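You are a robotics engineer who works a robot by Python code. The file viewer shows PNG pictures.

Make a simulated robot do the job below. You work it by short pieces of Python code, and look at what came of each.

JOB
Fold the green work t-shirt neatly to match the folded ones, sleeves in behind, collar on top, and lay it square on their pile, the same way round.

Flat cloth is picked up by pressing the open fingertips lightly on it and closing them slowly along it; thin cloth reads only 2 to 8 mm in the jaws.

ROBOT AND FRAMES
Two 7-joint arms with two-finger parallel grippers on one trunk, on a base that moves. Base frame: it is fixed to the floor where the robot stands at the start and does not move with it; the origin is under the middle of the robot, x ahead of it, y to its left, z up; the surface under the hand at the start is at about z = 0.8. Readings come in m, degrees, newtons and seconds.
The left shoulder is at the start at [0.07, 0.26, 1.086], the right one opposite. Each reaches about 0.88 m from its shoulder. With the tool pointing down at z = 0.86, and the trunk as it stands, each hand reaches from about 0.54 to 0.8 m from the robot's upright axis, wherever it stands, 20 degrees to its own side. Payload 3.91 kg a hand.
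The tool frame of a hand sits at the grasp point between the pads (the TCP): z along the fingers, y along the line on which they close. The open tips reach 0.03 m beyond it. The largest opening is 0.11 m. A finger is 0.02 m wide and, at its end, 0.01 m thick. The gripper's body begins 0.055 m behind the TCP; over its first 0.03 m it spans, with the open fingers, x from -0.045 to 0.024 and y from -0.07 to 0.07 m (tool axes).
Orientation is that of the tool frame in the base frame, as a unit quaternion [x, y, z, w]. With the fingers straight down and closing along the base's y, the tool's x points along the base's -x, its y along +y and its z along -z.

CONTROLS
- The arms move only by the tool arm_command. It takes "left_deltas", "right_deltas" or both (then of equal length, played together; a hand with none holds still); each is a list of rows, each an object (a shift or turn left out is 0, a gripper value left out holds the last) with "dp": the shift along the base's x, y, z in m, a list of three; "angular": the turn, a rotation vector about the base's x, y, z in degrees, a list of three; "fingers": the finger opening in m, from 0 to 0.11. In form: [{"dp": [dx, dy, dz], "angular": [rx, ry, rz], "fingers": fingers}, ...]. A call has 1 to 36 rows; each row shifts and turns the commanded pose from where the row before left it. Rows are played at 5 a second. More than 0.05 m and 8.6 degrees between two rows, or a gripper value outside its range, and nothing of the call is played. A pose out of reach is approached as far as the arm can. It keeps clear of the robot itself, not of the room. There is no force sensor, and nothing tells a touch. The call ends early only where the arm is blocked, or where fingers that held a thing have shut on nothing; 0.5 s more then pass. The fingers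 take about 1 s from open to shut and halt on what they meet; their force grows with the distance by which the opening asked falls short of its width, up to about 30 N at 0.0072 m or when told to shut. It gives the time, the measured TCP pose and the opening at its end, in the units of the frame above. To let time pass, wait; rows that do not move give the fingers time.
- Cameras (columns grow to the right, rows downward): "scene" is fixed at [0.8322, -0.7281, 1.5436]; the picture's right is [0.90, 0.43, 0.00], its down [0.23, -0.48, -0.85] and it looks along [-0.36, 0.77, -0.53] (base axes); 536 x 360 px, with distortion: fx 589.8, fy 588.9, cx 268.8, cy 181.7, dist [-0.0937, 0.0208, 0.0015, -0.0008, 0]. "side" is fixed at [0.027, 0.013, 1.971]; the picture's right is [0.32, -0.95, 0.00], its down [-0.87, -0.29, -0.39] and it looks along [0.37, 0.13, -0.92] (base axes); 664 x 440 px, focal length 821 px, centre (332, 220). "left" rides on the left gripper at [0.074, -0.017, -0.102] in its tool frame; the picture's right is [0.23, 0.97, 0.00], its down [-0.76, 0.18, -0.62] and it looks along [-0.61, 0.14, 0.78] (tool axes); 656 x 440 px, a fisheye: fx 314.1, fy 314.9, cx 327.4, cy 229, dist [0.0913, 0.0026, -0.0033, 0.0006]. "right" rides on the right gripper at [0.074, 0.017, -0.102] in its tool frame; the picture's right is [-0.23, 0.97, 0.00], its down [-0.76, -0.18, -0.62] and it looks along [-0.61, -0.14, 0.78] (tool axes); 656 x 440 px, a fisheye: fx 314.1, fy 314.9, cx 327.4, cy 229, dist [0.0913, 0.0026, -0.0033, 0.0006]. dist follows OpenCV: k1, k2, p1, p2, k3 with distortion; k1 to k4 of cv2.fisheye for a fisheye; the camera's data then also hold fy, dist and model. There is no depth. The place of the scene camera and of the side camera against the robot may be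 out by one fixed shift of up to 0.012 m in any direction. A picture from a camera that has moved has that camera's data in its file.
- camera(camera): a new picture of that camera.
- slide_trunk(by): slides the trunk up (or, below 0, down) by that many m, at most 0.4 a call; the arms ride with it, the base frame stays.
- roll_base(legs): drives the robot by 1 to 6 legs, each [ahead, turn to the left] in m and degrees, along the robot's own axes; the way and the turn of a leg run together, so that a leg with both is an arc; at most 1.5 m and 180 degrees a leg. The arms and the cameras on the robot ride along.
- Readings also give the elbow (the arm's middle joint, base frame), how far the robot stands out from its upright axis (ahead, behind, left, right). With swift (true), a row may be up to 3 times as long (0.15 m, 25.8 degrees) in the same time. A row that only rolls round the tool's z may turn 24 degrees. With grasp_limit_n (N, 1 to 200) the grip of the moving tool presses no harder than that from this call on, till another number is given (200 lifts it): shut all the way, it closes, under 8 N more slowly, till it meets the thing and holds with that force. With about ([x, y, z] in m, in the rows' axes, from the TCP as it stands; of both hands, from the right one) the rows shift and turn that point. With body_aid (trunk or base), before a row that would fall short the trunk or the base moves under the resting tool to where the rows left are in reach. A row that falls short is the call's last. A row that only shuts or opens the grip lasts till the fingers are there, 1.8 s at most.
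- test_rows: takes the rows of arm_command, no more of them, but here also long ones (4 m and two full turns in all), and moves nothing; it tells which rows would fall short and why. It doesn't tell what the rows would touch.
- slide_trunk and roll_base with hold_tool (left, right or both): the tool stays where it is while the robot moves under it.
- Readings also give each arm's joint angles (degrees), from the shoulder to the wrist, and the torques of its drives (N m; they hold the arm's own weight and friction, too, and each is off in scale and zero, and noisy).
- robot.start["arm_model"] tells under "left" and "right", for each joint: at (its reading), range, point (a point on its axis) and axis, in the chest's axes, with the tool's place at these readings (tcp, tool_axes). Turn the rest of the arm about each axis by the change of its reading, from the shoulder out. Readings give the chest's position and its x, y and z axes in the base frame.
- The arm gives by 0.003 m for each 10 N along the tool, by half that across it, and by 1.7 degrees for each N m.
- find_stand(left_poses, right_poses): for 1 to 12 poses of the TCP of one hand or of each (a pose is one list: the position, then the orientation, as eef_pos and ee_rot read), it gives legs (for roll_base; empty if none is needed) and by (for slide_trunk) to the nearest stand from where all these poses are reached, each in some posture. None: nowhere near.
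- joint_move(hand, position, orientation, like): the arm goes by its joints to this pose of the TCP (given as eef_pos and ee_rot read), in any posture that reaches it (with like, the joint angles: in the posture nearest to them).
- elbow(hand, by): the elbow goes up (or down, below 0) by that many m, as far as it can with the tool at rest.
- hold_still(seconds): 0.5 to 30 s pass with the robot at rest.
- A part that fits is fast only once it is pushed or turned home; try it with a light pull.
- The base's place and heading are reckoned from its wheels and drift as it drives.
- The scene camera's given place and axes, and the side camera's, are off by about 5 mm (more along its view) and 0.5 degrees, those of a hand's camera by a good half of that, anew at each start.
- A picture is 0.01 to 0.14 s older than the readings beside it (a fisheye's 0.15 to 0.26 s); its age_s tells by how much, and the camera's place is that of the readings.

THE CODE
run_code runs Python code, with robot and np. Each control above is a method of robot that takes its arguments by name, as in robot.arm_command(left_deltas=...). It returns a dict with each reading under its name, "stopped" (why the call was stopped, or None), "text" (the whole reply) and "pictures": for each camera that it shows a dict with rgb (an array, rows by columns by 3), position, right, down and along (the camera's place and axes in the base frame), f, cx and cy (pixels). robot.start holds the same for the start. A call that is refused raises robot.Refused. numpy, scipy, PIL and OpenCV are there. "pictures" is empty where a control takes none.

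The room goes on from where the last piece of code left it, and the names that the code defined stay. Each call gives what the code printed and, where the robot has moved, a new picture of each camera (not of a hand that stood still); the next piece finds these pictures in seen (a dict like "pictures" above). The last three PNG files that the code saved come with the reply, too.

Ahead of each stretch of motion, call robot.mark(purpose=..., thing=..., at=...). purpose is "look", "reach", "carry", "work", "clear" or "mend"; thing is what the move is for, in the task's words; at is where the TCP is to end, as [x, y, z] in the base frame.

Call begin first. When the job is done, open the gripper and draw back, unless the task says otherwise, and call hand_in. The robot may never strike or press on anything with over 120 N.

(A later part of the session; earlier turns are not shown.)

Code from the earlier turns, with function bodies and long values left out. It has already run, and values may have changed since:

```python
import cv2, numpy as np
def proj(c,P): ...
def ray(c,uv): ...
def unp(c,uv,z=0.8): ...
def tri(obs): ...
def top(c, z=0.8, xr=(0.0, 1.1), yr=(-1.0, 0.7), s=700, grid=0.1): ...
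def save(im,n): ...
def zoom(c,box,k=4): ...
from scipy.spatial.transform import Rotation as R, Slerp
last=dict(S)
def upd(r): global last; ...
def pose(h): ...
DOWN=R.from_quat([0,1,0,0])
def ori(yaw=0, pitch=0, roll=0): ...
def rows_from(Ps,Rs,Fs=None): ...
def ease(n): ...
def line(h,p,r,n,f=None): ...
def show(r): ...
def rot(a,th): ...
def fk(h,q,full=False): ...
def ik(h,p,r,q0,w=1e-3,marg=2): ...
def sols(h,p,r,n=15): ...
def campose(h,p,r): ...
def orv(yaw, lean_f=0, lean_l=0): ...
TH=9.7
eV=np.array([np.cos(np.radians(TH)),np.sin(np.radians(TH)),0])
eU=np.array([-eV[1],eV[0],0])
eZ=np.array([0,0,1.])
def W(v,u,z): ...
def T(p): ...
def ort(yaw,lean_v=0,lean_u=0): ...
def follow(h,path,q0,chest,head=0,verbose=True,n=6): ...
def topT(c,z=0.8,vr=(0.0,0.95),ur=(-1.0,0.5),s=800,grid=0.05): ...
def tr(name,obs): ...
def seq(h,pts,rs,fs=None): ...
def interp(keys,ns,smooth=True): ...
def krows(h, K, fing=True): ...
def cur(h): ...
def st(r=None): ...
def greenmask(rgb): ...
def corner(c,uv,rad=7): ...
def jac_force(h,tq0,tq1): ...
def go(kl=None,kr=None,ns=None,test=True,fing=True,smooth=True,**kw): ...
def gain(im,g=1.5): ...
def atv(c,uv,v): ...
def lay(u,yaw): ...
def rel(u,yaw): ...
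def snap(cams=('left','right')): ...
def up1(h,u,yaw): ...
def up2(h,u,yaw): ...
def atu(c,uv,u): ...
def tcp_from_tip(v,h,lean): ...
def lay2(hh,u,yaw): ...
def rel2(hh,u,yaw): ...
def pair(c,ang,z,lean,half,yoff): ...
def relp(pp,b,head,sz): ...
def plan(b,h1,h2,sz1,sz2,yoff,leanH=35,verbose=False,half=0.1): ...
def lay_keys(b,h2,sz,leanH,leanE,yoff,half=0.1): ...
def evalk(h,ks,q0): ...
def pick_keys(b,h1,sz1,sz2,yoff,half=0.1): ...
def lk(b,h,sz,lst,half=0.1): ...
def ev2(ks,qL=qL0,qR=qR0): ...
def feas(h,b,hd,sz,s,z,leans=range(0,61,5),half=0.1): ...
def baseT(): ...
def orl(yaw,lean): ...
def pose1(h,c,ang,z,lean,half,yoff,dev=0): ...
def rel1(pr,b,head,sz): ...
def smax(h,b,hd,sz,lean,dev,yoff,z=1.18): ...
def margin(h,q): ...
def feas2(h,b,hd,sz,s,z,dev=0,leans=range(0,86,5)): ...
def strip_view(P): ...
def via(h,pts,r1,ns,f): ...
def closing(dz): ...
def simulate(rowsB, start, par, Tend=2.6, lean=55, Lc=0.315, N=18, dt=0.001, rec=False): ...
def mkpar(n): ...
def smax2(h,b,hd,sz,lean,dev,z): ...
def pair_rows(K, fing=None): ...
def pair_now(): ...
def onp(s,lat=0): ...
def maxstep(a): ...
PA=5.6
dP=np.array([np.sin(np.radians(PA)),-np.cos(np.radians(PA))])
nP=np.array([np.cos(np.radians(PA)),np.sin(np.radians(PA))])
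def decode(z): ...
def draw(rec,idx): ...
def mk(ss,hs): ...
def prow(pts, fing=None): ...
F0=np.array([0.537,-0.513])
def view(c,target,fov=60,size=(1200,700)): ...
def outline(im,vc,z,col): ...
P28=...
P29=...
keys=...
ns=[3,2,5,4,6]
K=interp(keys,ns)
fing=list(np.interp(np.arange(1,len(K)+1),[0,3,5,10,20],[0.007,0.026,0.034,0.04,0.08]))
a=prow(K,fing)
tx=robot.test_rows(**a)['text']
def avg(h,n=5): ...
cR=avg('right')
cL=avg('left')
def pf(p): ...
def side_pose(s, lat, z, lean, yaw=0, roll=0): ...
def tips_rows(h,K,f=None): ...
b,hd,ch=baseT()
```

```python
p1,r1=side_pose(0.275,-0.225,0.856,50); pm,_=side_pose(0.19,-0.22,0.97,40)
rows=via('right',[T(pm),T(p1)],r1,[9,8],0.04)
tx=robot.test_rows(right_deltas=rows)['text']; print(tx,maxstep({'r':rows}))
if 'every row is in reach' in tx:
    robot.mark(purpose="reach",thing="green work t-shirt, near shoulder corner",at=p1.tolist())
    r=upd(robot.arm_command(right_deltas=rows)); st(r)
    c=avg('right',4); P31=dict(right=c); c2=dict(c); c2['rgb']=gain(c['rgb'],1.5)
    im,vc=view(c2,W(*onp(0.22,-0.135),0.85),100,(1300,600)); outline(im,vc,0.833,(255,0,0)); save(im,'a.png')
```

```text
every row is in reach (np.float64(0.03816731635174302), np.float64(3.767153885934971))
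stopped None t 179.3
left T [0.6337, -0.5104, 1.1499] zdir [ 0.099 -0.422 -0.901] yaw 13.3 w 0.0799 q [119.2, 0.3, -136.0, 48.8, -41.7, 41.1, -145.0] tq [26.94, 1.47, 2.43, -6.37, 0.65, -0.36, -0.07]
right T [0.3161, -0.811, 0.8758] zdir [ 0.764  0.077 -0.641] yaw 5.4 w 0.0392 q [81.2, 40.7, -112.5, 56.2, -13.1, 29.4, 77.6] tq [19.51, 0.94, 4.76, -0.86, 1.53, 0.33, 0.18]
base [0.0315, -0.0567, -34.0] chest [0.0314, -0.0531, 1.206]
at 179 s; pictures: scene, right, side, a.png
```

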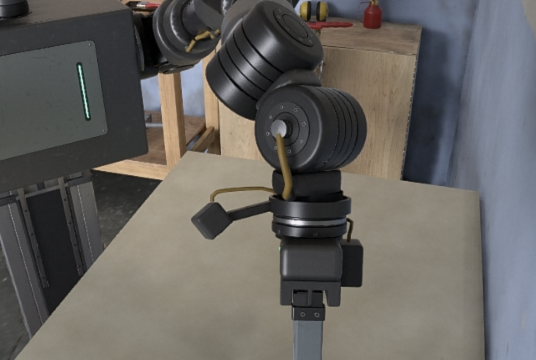

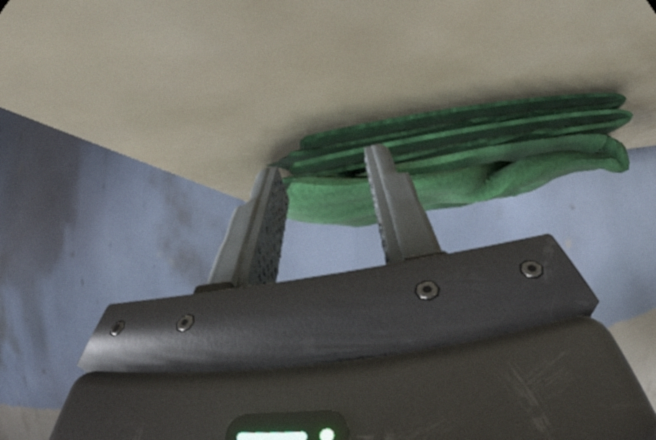

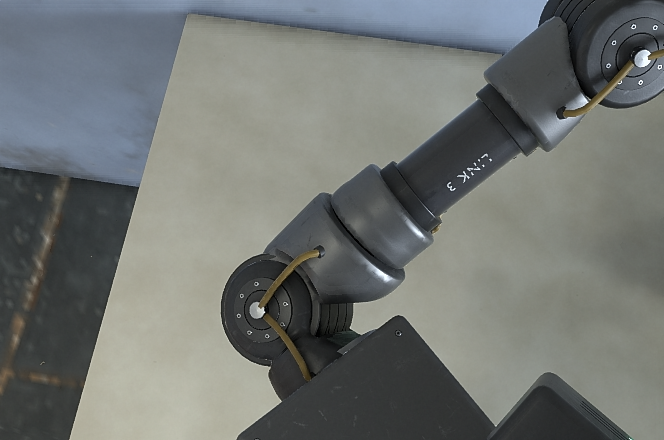

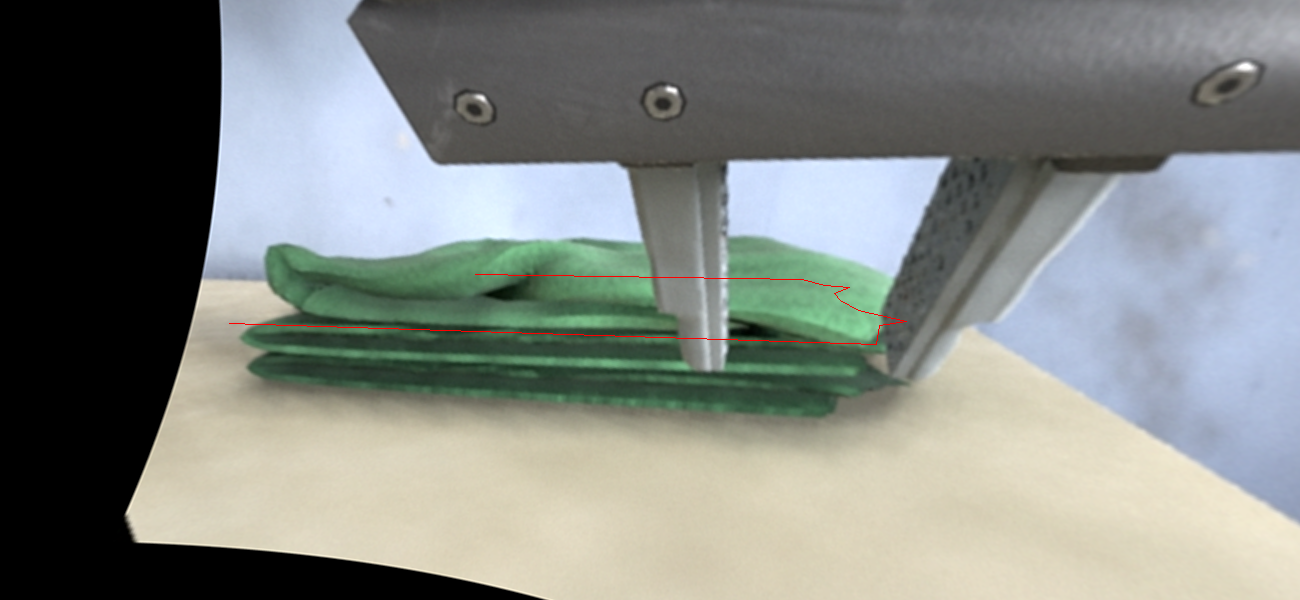

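```python
def atlat(c,uv,lat):
    d=ray(c,[uv])[0]; o=np.asarray(c['position']); nW=nP[0]*eV+nP[1]*eU; t=(lat-pf(o)[1])/(d@nW); return pf(o+d*t)
for uv in ((600,285),(600,305),(640,310),(750,290),(750,320),(810,300),(810,338),(860,320),(860,345)): print(uv,atlat(vc,uv,-0.165))
for uv in ((750,238),(550,242),(850,262)): print('top',uv,atlat(vc,uv,-0.125))
for uv in ((620,315),(620,330),(620,365),(620,402)): print('edge',uv,atlat(vc,uv,-0.135))
im2,vc2=view(c2,W(*onp(0.25,-0.15),0.85),55,(1300,600)); save(im2,'a.png')
```

```text
(600, 285) [ 0.205 -0.165  0.86 ]
(600, 305) [ 0.204 -0.165  0.852]
(640, 310) [ 0.221 -0.165  0.85 ]
(750, 290) [ 0.263 -0.165  0.859]
(750, 320) [ 0.264 -0.165  0.847]
(810, 300) [ 0.286 -0.165  0.856]
(810, 338) [ 0.286 -0.165  0.841]
(860, 320) [ 0.304 -0.165  0.849]
(860, 345) [ 0.305 -0.165  0.839]
top (750, 238) [ 0.264 -0.125  0.878]
top (550, 242) [ 0.17  -0.125  0.875]
top (850, 262) [ 0.307 -0.125  0.867]
edge (620, 315) [ 0.206 -0.135  0.843]
edge (620, 330) [ 0.206 -0.135  0.836]
edge (620, 365) [ 0.206 -0.135  0.819]
edge (620, 402) [ 0.206 -0.135  0.802]
at 179 s; pictures: a.png
```

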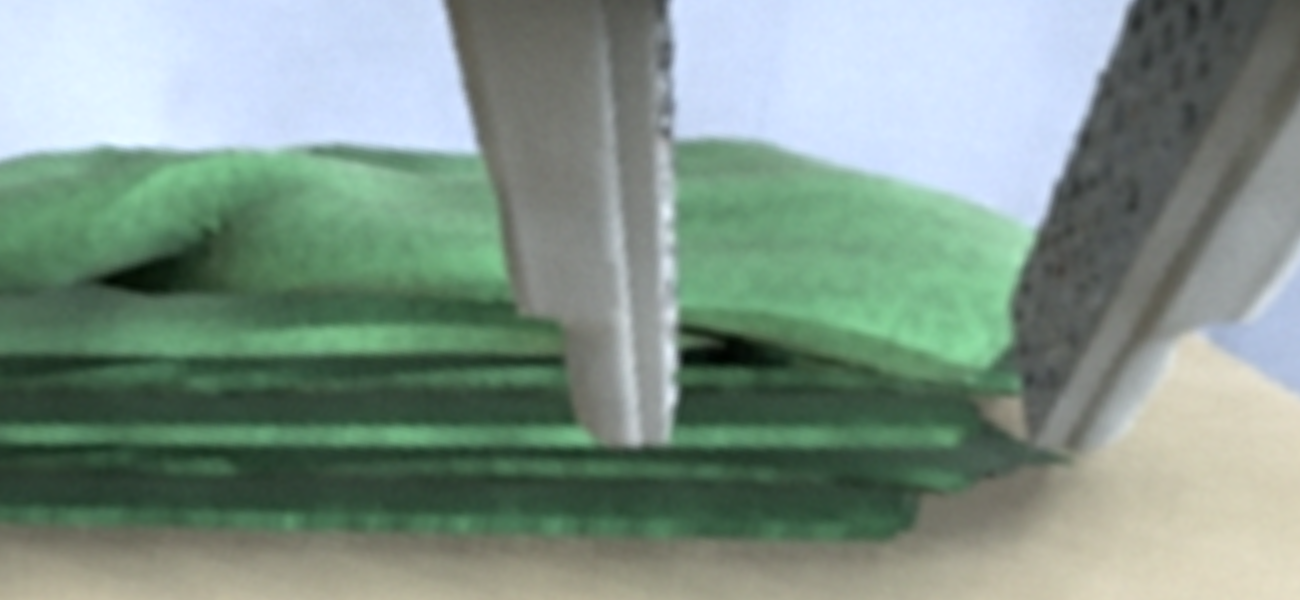

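```python
K=interp([[0.275,-0.225,0.856,50],[0.272,-0.185,0.845,57],[0.272,-0.16,0.846,58],[0.272,-0.135,0.853,58],[0.272,-0.108,0.855,58]],[4,3,4,4])
rows=tips_rows('right',K); tx=robot.test_rows(right_deltas=rows)['text']; print(tx)
if 'every row is in reach' in tx:
    robot.mark(purpose="work",thing="green work t-shirt, tuck in the near shoulder corner",at=side_pose(*K[-1])[0].tolist())
    r=upd(robot.arm_command(right_deltas=rows)); st(r)
    c=avg('right',3); c2=dict(c); c2['rgb']=gain(c['rgb'],1.6)
    im,vc=view(c2,W(*onp(0.23,-0.125),0.855),105,(1300,600)); save(im,'a.png')
    cL2=avg('left',2); save(np.hstack([gain(topT(c_,0.86,(0.5,0.8),(-0.93,-0.45),1300),1.6) for c_ in (cL,cL2)]),'b.png')
```

```text
every row is in reach
stopped None t 182.7
left T [0.6341, -0.5103, 1.1495] zdir [ 0.099 -0.422 -0.901] yaw 13.3 w 0.0799 q [119.2, 0.3, -136.0, 48.8, -41.7, 41.1, -145.0] tq [26.61, 2.26, 2.91, -6.18, 0.68, -0.31, -0.01]
right T [0.4317, -0.7965, 0.871] zdir [ 0.841  0.083 -0.534] yaw 5.4 w 0.0392 q [74.1, 20.8, -106.3, 26.7, -8.3, 39.0, 78.9] tq [22.37, 1.66, 2.44, -0.67, 1.52, 0.06, 0.18]
base [0.0315, -0.0567, -34.0] chest [0.0319, -0.053, 1.206]
at 183 s; pictures: scene, right, side, a.png, b.png
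```

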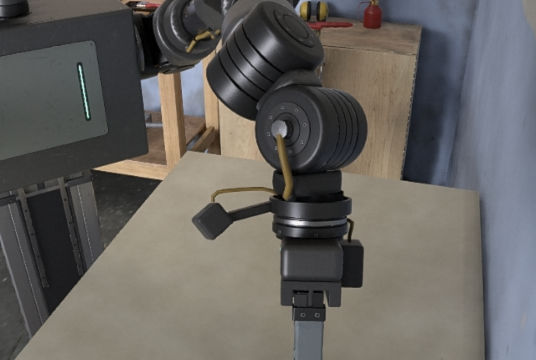

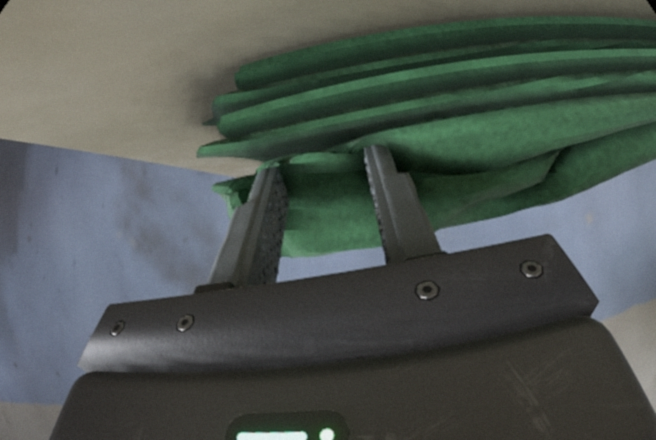

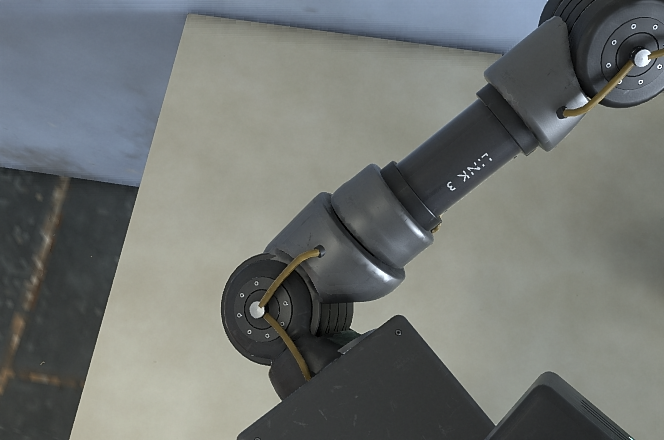

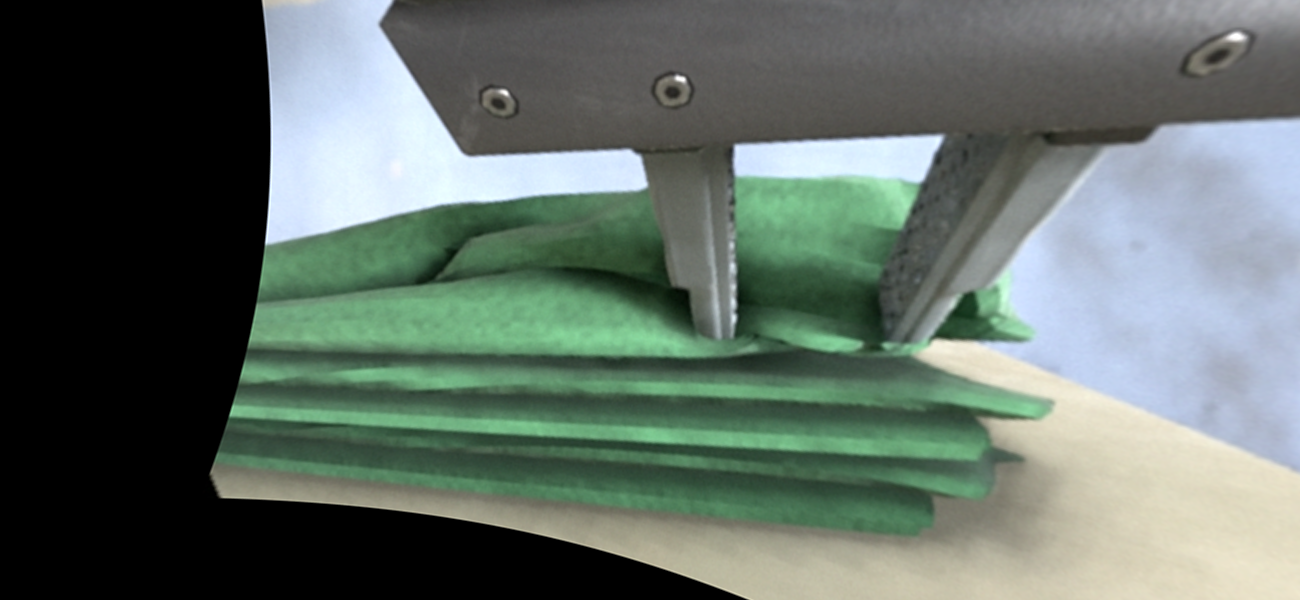

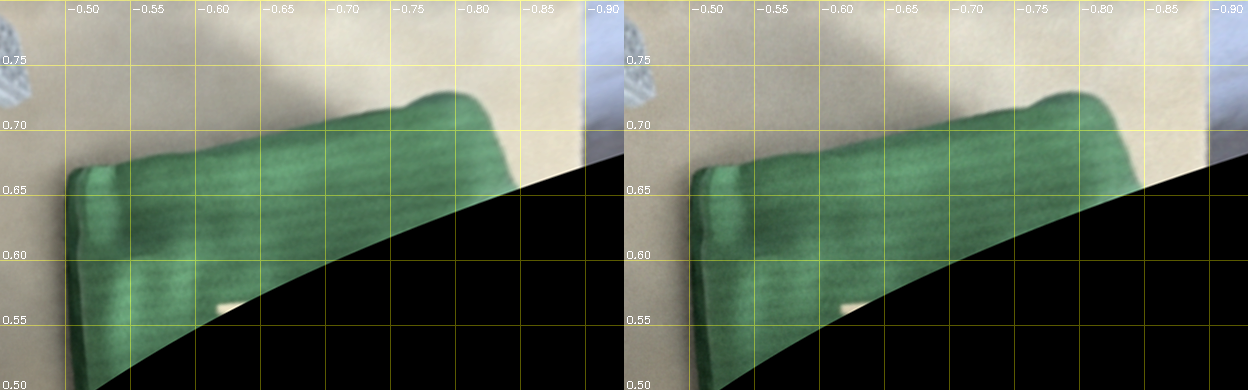

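```python
K=interp([[0.272,-0.108,0.855,58],[0.272,-0.135,0.86,58],[0.272,-0.17,0.862,56],[0.272,-0.215,0.87,50]],[5,4,3])
robot.mark(purpose="clear",thing="green work t-shirt, near shoulder corner",at=side_pose(*K[-1])[0].tolist())
r=upd(robot.arm_command(right_deltas=tips_rows('right',K))); st(r)
c=avg('right',3); P32=dict(right=c); c2=dict(c); c2['rgb']=gain(c['rgb'],1.6)
im,vc=view(c2,W(*onp(0.22,-0.135),0.855),95,(1300,600)); outline(im,vc,0.833,(255,0,0)); save(im,'a.png')
```

```text
stopped None t 186.4
left T [0.6338, -0.5105, 1.1497] zdir [ 0.099 -0.422 -0.901] yaw 13.3 w 0.0799 q [119.2, 0.3, -136.0, 48.8, -41.7, 41.1, -145.0] tq [26.85, 1.99, 2.47, -5.88, 0.58, -0.31, -0.1]
right T [0.3269, -0.8066, 0.8894] zdir [ 0.765  0.077 -0.639] yaw 5.8 w 0.0392 q [83.5, 40.2, -114.2, 57.8, -12.7, 28.2, 79.5] tq [20.36, 1.07, 5.25, -0.78, 1.39, 0.31, 0.14]
base [0.0315, -0.0567, -34.0] chest [0.0316, -0.0532, 1.2057]
at 186 s; pictures: scene, right, side, a.png
```

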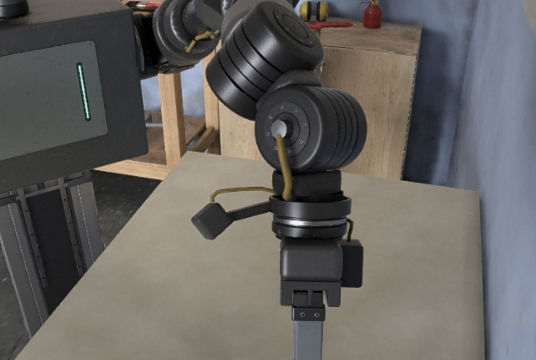

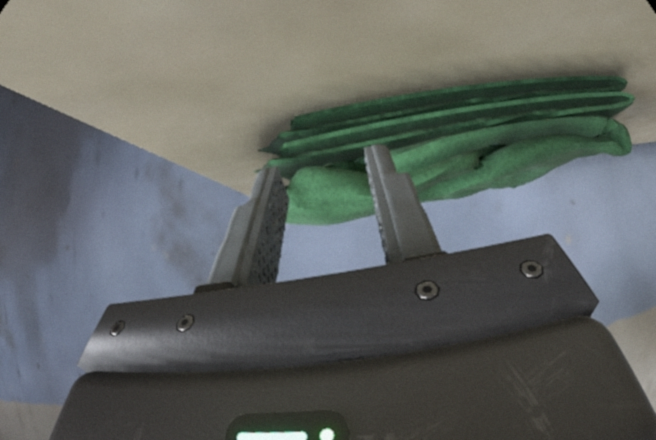

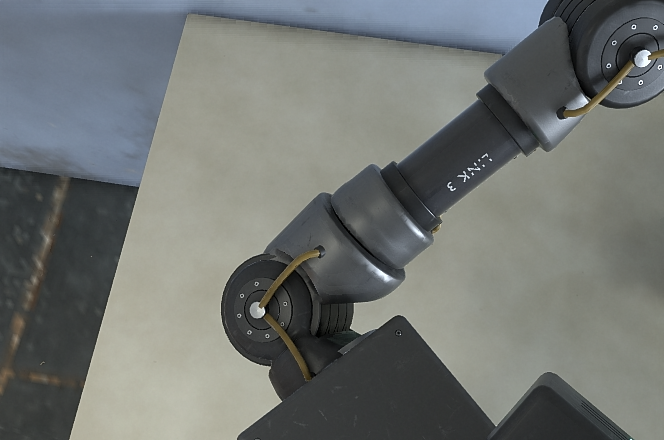

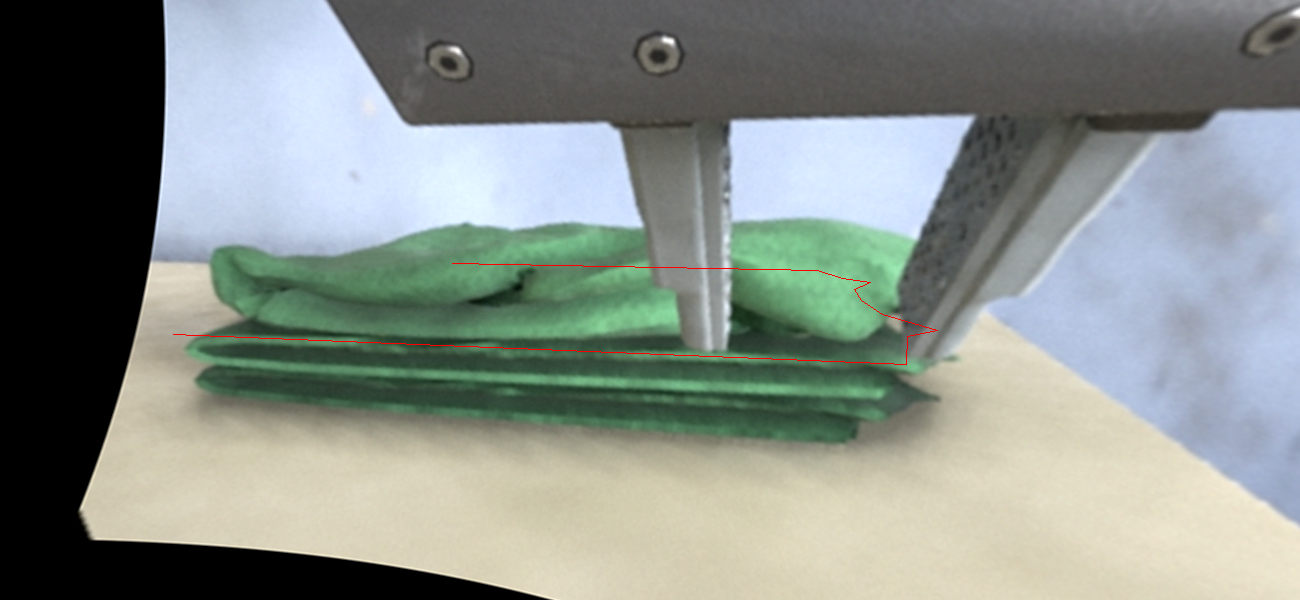

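```python
for tg in ([0.17,-0.10,1.10,10,0],[0.16,-0.12,1.10,12,0],[0.15,-0.14,1.08,14,-5]):
    p1,r1=side_pose(*tg); pm,_=side_pose(0.24,-0.215,0.97,35)
    rows=via('right',[T(pm),T(p1)],r1,[5,7],0.11)
    tx=robot.test_rows(right_deltas=rows)['text']; print(tx,maxstep({'r':rows}))
    if 'every row is in reach' in tx: break
if 'every row is in reach' in tx:
    robot.mark(purpose="clear",thing="green work t-shirt",at=p1.tolist())
    r=upd(robot.arm_command(right_deltas=rows)); st(r)
    c=avg('right',4); P33=dict(right=c)
    def topP(c,z,s=1800):
        Sx=np.arange(-0.08,0.43,1/s); Lt=np.arange(0.22,-0.22,-1/s)
        P2_=F0+Sx[None,:,None]*dP+Lt[:,None,None]*nP; P=P2_[...,:1]*eV+P2_[...,1:]*eU+z*eZ
        uv=proj(c,P).astype(np.float32); im=gain(cv2.remap(np.ascontiguousarray(c['rgb']),uv[...,0],uv[...,1],cv2.INTER_CUBIC),1.6)
        pts=[(0,-0.135),(0.318,-0.135),(0.33,-0.09),(0.347,-0.075),(0.33,-0.04),(0.327,0),(0.33,0.04),(0.347,0.075),(0.33,0.09),(0.318,0.135),(0,0.135)]
        cv2.polylines(im,[np.array([((a+0.08)*s,(0.22-b)*s) for a,b in pts],np.int32)],True,(255,0,0),1); return im
    save(topP(c,0.862),'a.png')
```

```text
right hand would fall short: row 11, 12 (row 11: joint 3 at its end (1 is at the shoulder); short by 0.022 m and 0.0 degrees; another posture of the arm reaches the last pose; with body_aid the robot looks for a place from which the rows are in reach) (np.float64(0.035107224290709685), np.float64(4.196051692696393))
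every row is in reach (np.float64(0.032452143263616305), np.float64(3.987720632827981))
stopped None t 189.5
left T [0.6333, -0.5112, 1.1496] zdir [ 0.099 -0.422 -0.901] yaw 13.3 w 0.0799 q [119.2, 0.3, -135.9, 48.8, -41.7, 41.0, -145.0] tq [26.75, 1.3, 2.32, -6.14, 0.64, -0.22, -0.11]
right T [0.4267, -0.6858, 1.1303] zdir [ 0.204  0.016 -0.979] yaw 5.5 w 0.11 q [115.2, -1.6, -143.6, 34.6, -60.0, 60.1, 87.7] tq [22.21, 0.84, 0.6, -4.26, 0.28, -0.09, 0.11]
base [0.0315, -0.0567, -34.0] chest [0.0313, -0.054, 1.2061]
at 189 s; pictures: scene, right, side, a.png
```

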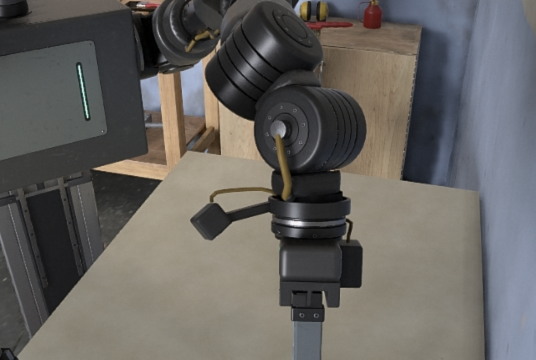

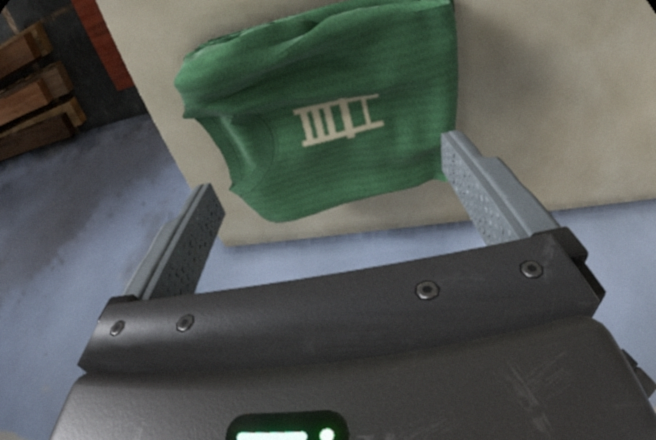

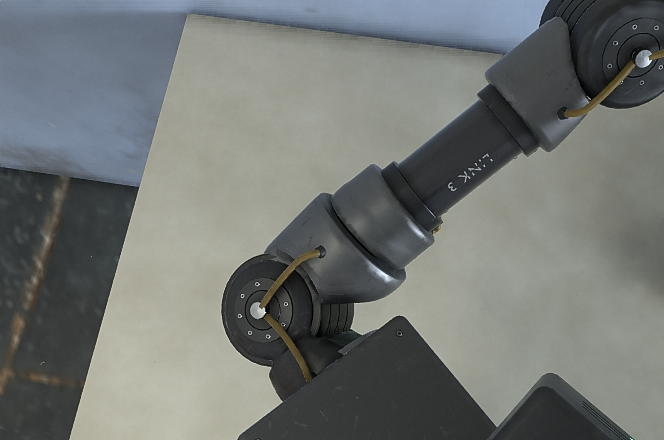

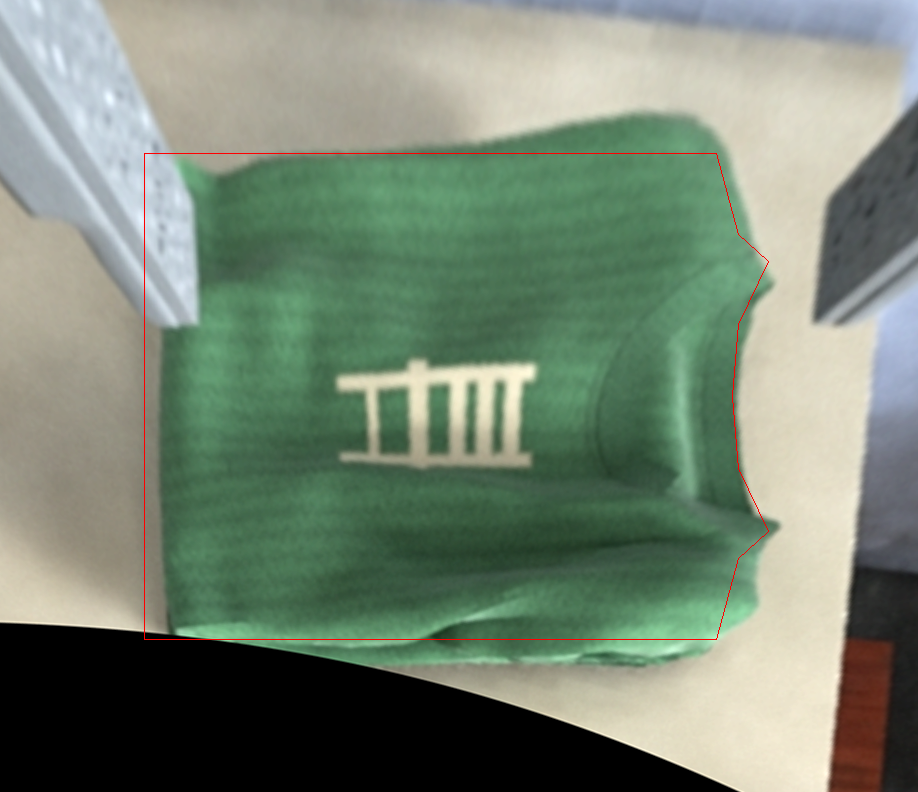

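```python
c2=dict(P32['right']); im,vc=view(c2,W(*onp(0.22,-0.135),0.855),95,(1300,600))
print('cam',pf(vc['position']))
for uv in ((810,218),(880,230),(580,223),(465,225),(225,247)):
    print(uv,[atlat(vc,uv,l).round(3).tolist() for l in (-0.12,-0.09)])
cL3=avg('left',3)
save(np.hstack([topP(cL3,0.845,1300),topP(P33['right'],0.833,1300)]),'a.png')
save(gain(zoom(P33['right'],(160,0,470,235),4),1.6),'b.png')
```

```text
cam [ 0.255 -0.364  0.898]
(810, 218) [[0.282, -0.12, 0.887], [0.285, -0.09, 0.886]]
(880, 230) [[0.308, -0.12, 0.882], [0.315, -0.09, 0.881]]
(580, 223) [[0.188, -0.12, 0.884], [0.18, -0.09, 0.882]]
(465, 225) [[0.137, -0.12, 0.883], [0.122, -0.09, 0.881]]
(225, 247) [[0.018, -0.12, 0.872], [-0.011, -0.09, 0.868]]
at 189 s; pictures: a.png, b.png
```

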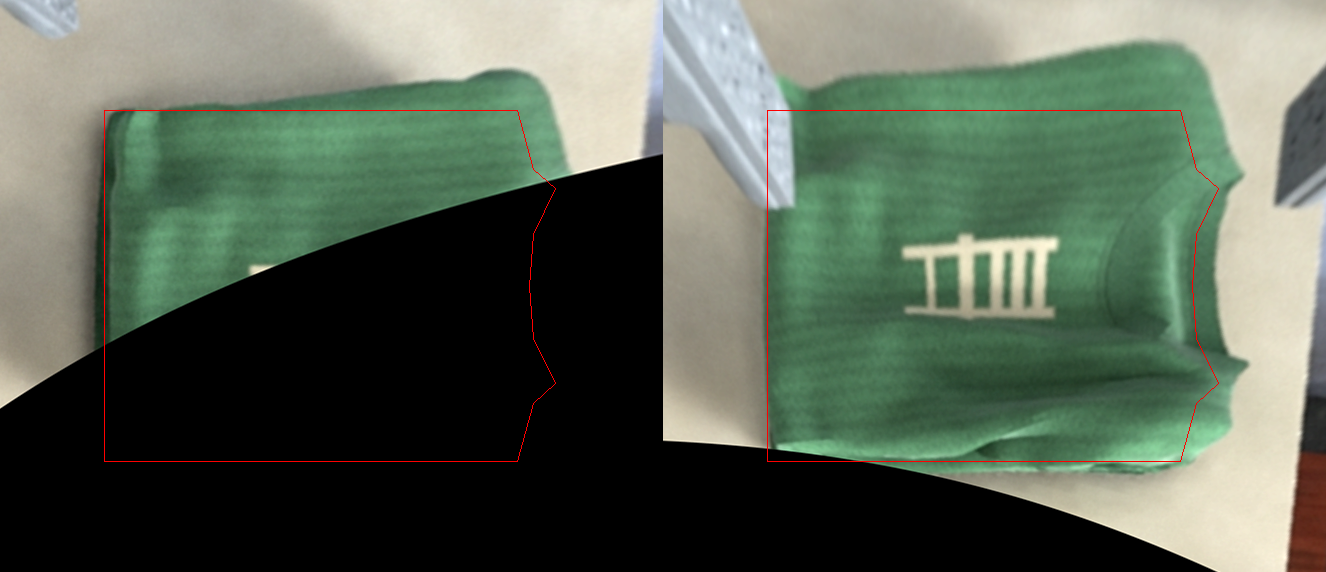

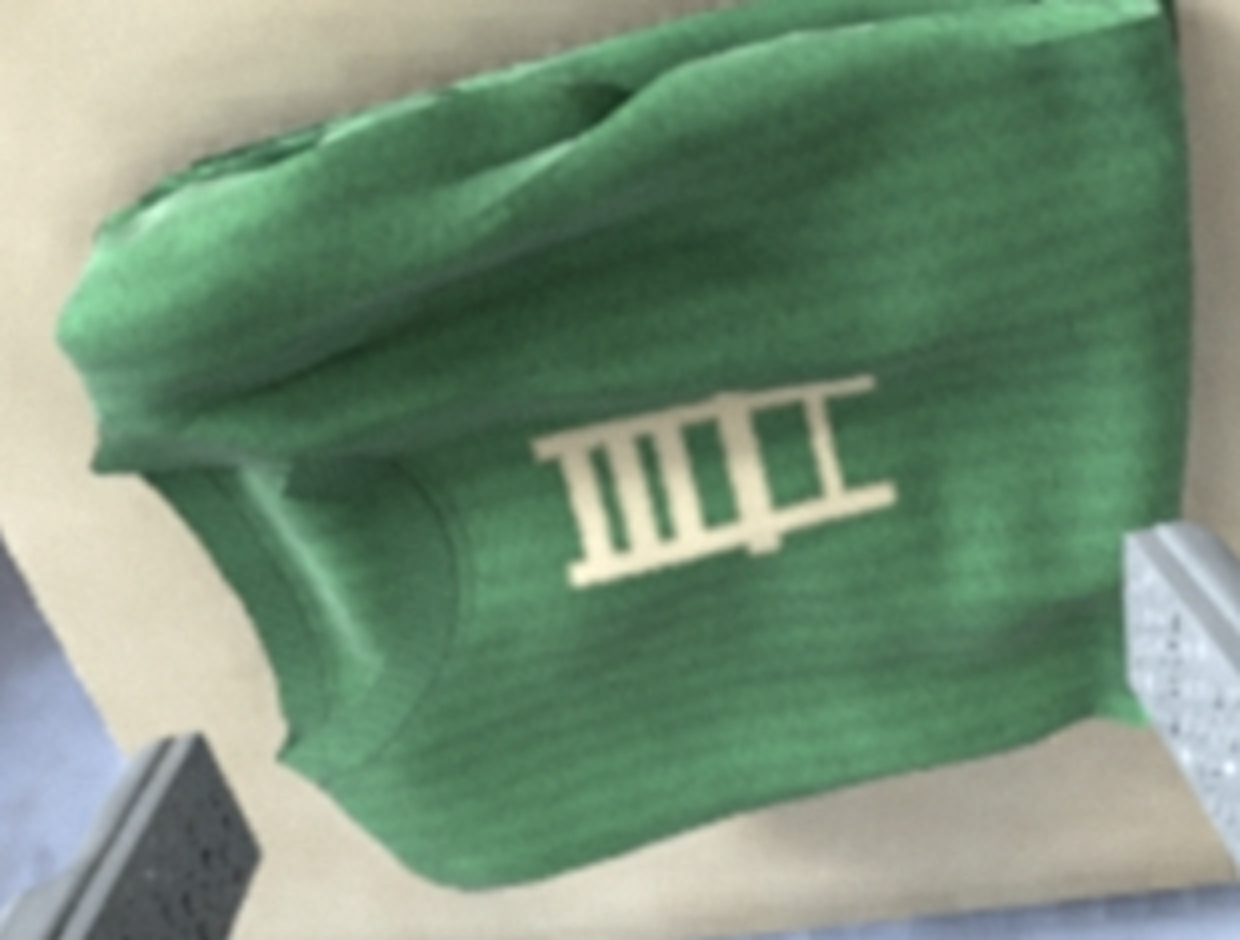

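```python
K=interp([[0.16,-0.12,1.10,12,0],[0.215,-0.13,0.96,32,0],[0.226,-0.12,0.897,38,3],[0.226,-0.11,0.853,38,3]],[5,4,6])
rows=tips_rows('right',K)
for x_,f in zip(rows,np.interp(np.arange(len(rows)),[0,5],[0.105,0.085])): x_['fingers']=float(f)
tx=robot.test_rows(right_deltas=rows)['text']; print(tx,maxstep({'r':rows}))
if 'every row is in reach' in tx:
    robot.mark(purpose="work",thing="green work t-shirt, pat the edge flat",at=side_pose(*K[-1])[0].tolist())
    r=upd(robot.arm_command(right_deltas=rows+[{'dp':[0,0,0]}]*2)); st(r)
    c=avg('right',3); c2=dict(c); c2['rgb']=gain(c['rgb'],1.6)
    im,vc=view(c2,W(*onp(0.21,-0.125),0.855),105,(1300,600)); save(im,'a.png')
```

```text
every row is in reach (np.float64(0.038381712656937184), np.float64(5.402755069031563))
stopped None t 192.9
left T [0.6334, -0.5102, 1.15] zdir [ 0.099 -0.422 -0.901] yaw 13.3 w 0.0799 q [119.2, 0.3, -135.9, 48.8, -41.7, 41.0, -145.0] tq [27.12, 2.0, 2.51, -5.77, 0.66, -0.36, -0.1]
right T [0.4313, -0.7505, 0.8773] zdir [ 0.61   0.093 -0.787] yaw 8.7 w 0.0851 q [83.7, 19.0, -111.6, 38.6, -32.1, 29.0, 75.5] tq [21.87, 0.89, 3.45, -0.32, 0.95, 0.08, 0.23]
base [0.0315, -0.0567, -34.0] chest [0.0312, -0.0529, 1.2062]
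at 193 s; pictures: scene, right, side, a.png
```

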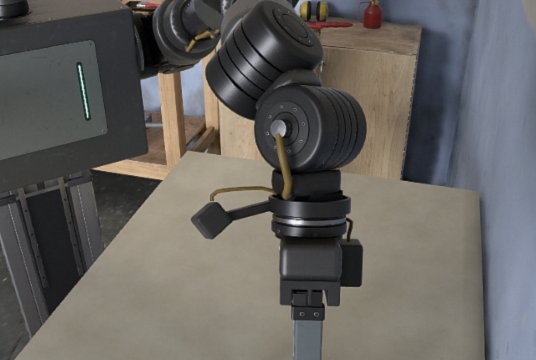

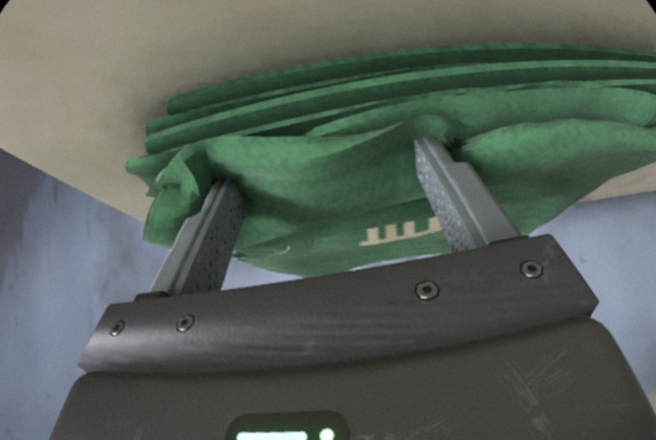

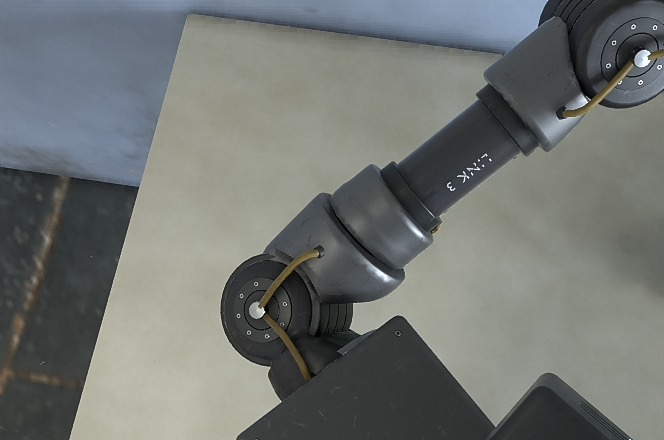

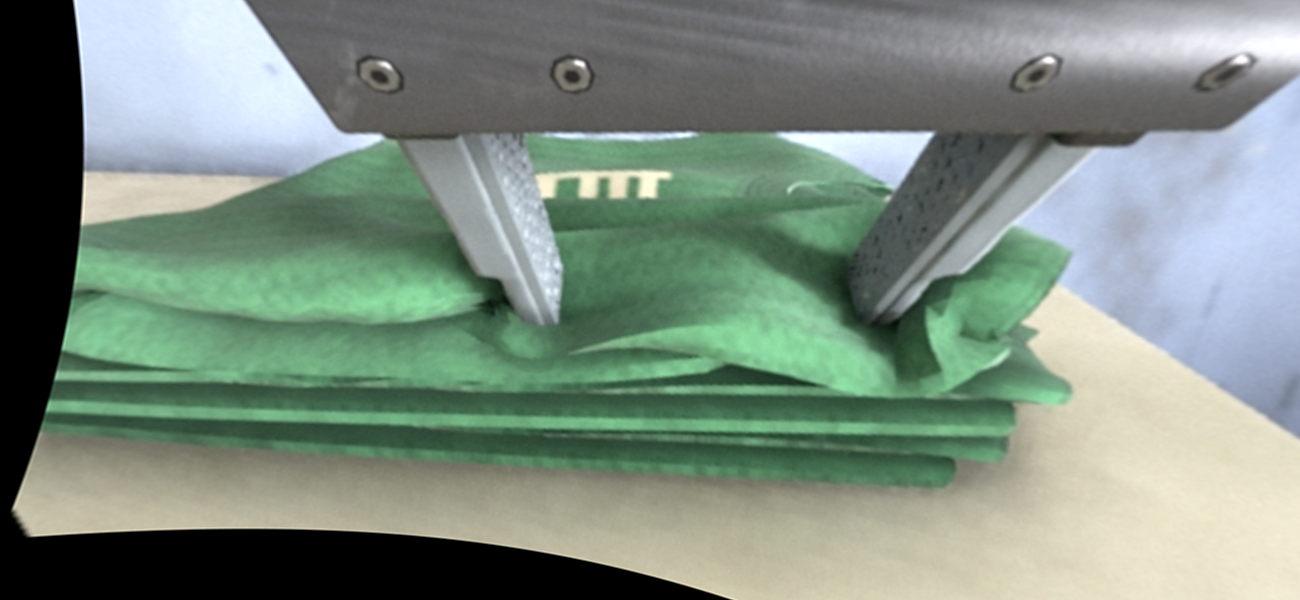

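```python
K=interp([[0.226,-0.11,0.853,38,3],[0.226,-0.125,0.89,42,2],[0.226,-0.20,0.905,56,0]],[5,4])
robot.mark(purpose="clear",thing="green work t-shirt",at=side_pose(0.16,-0.14,1.10,14,0)[0].tolist())
r=upd(robot.arm_command(right_deltas=tips_rows('right',K))); st(r)
c=avg('right',3); P34=dict(right=c); c2=dict(c); c2['rgb']=gain(c['rgb'],1.6)
im,vc=view(c2,W(*onp(0.19,-0.135),0.855),95,(1300,600))
for z,col in ((0.834,(255,0,0)),(0.864,(255,255,0)),(0.884,(255,0,255))):
    cv2.polylines(im,[proj(vc,[W(*onp(0,-0.115),z),W(*onp(0.33,-0.115),z)]).astype(np.int32)],False,col,1)
save(im,'a.png')
```

```text
stopped None t 196.1
left T [0.6338, -0.5105, 1.1497] zdir [ 0.099 -0.422 -0.901] yaw 13.3 w 0.0799 q [119.2, 0.3, -135.9, 48.8, -41.7, 41.0, -145.0] tq [26.87, 1.76, 2.74, -6.27, 0.66, -0.3, -0.05]
right T [0.3347, -0.7608, 0.9207] zdir [ 0.824  0.079 -0.56 ] yaw 5.5 w 0.0853 q [80.4, 46.6, -102.0, 73.6, -16.4, 17.3, 76.5] tq [18.11, 1.0, 6.25, 0.71, 1.64, 0.39, 0.17]
base [0.0315, -0.0567, -34.0] chest [0.0316, -0.0533, 1.2062]
at 196 s; pictures: scene, right, side, a.png
```

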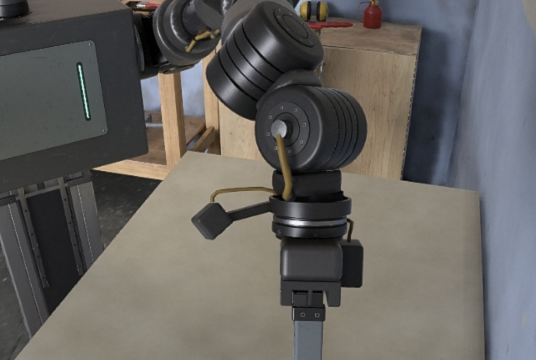

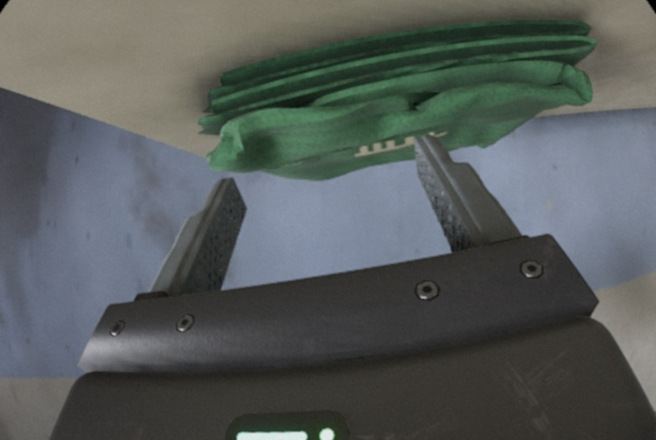

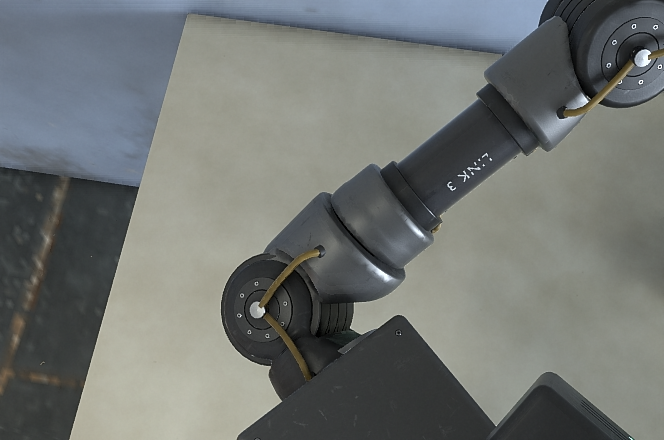

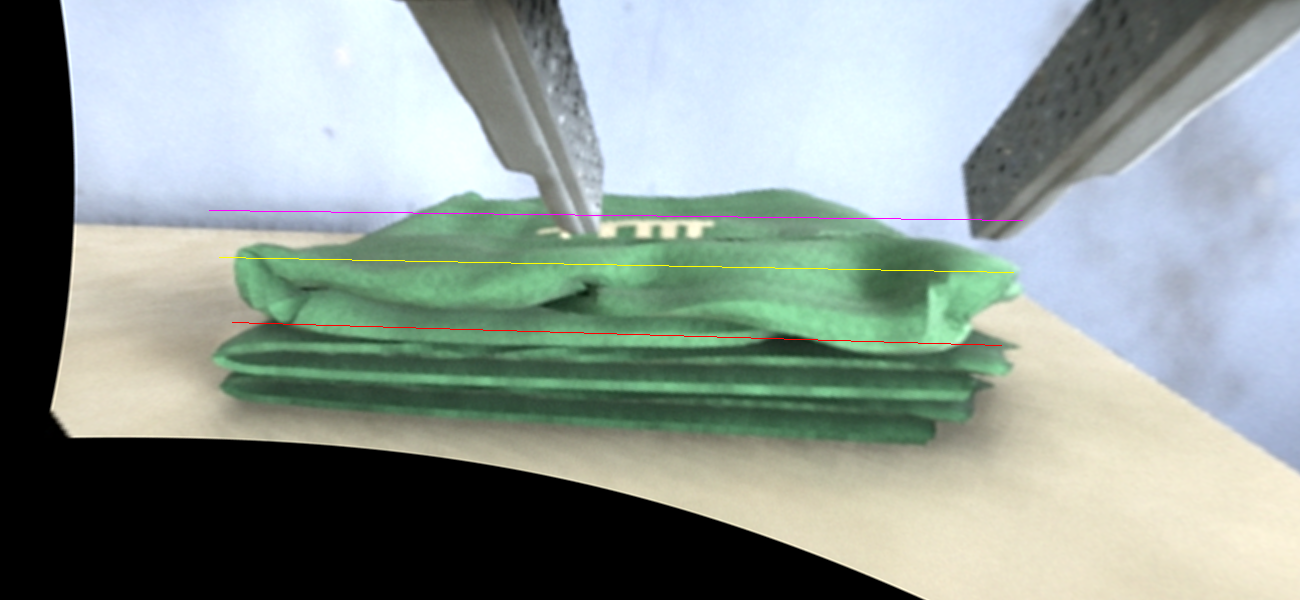

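```python
p1,r1=side_pose(0.16,-0.12,1.10,12,0); pm,_=side_pose(0.21,-0.2,0.98,35)
rows=via('right',[T(pm),T(p1)],r1,[4,7],0.11)
print(len(rows), max(np.linalg.norm(r['dp']) for r in rows), max(np.linalg.norm(r['angular']) for r in rows))
print(robot.test_rows(right_deltas=rows)['text'])
print(p1,pm)
```

```text
11 0.026640411820853298 4.9908346767168394
every row is in reach
[ 0.536 -0.603  1.129] [ 0.462 -0.675  1.005]
at 196 s; pictures: scene, side
```

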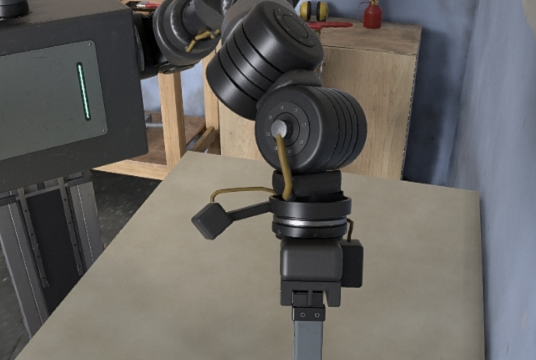

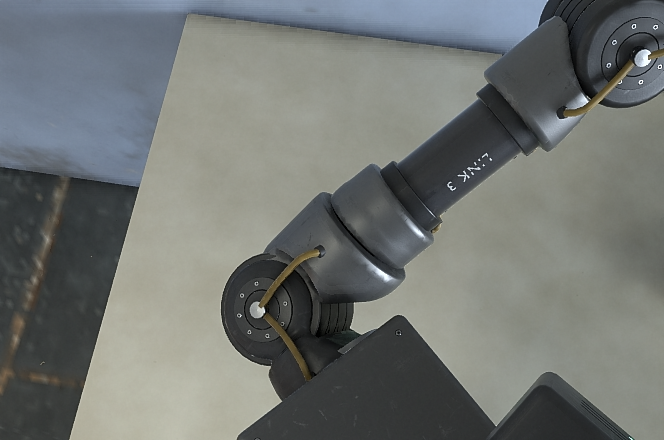

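```python
r=upd(robot.arm_command(right_deltas=rows))
print(r['stopped'])
c=avg('right',4); save(topP(c,0.862),'a.png')
c2=avg('left',4); save(topP(c2,0.862),'b.png')
```

```text
None
at 199 s; pictures: scene, right, side, a.png, b.png
```

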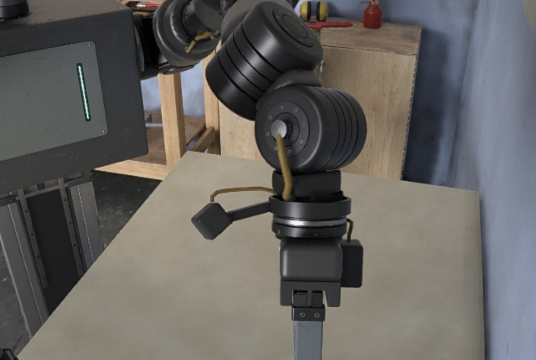

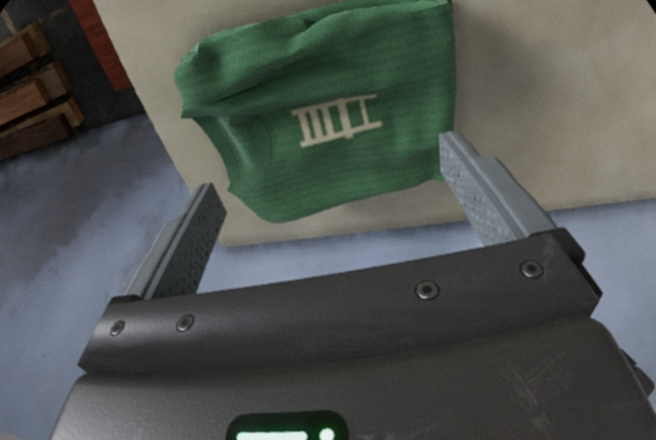

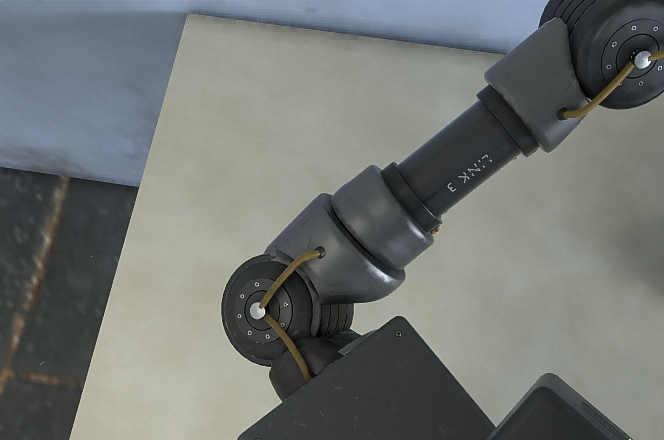

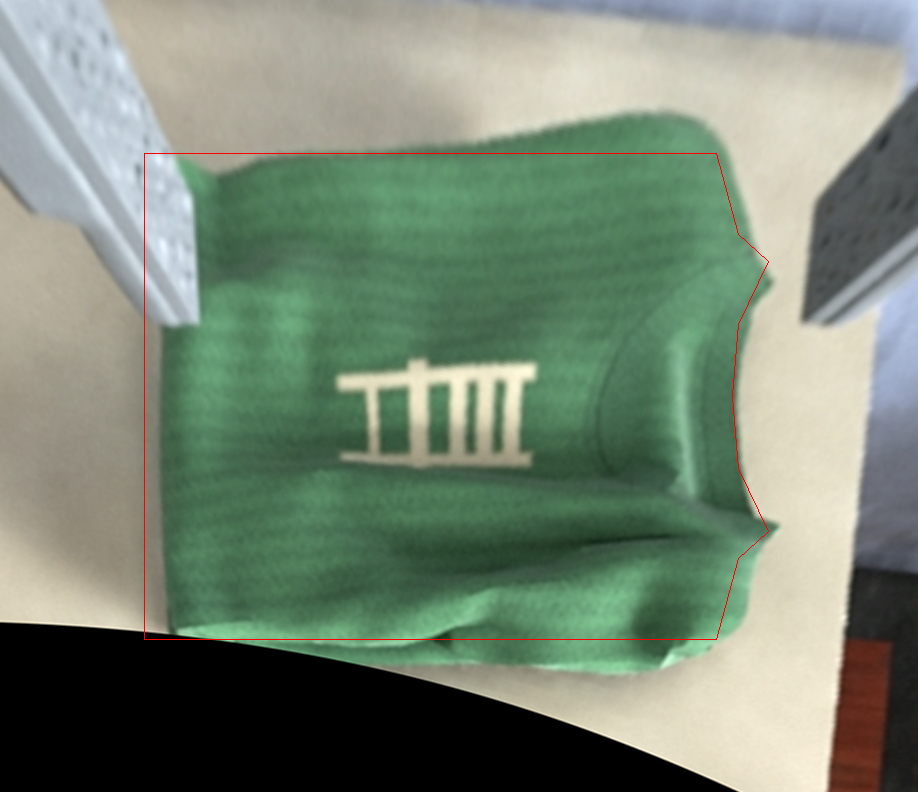

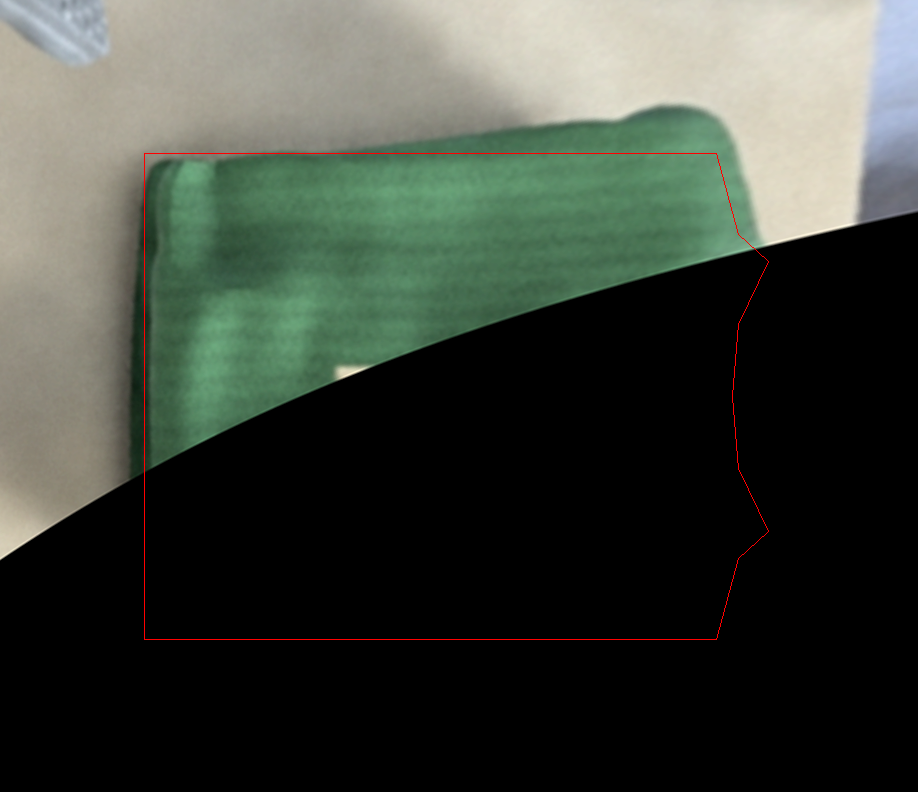

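Request:
hand_in()

```text
Handed in.
```

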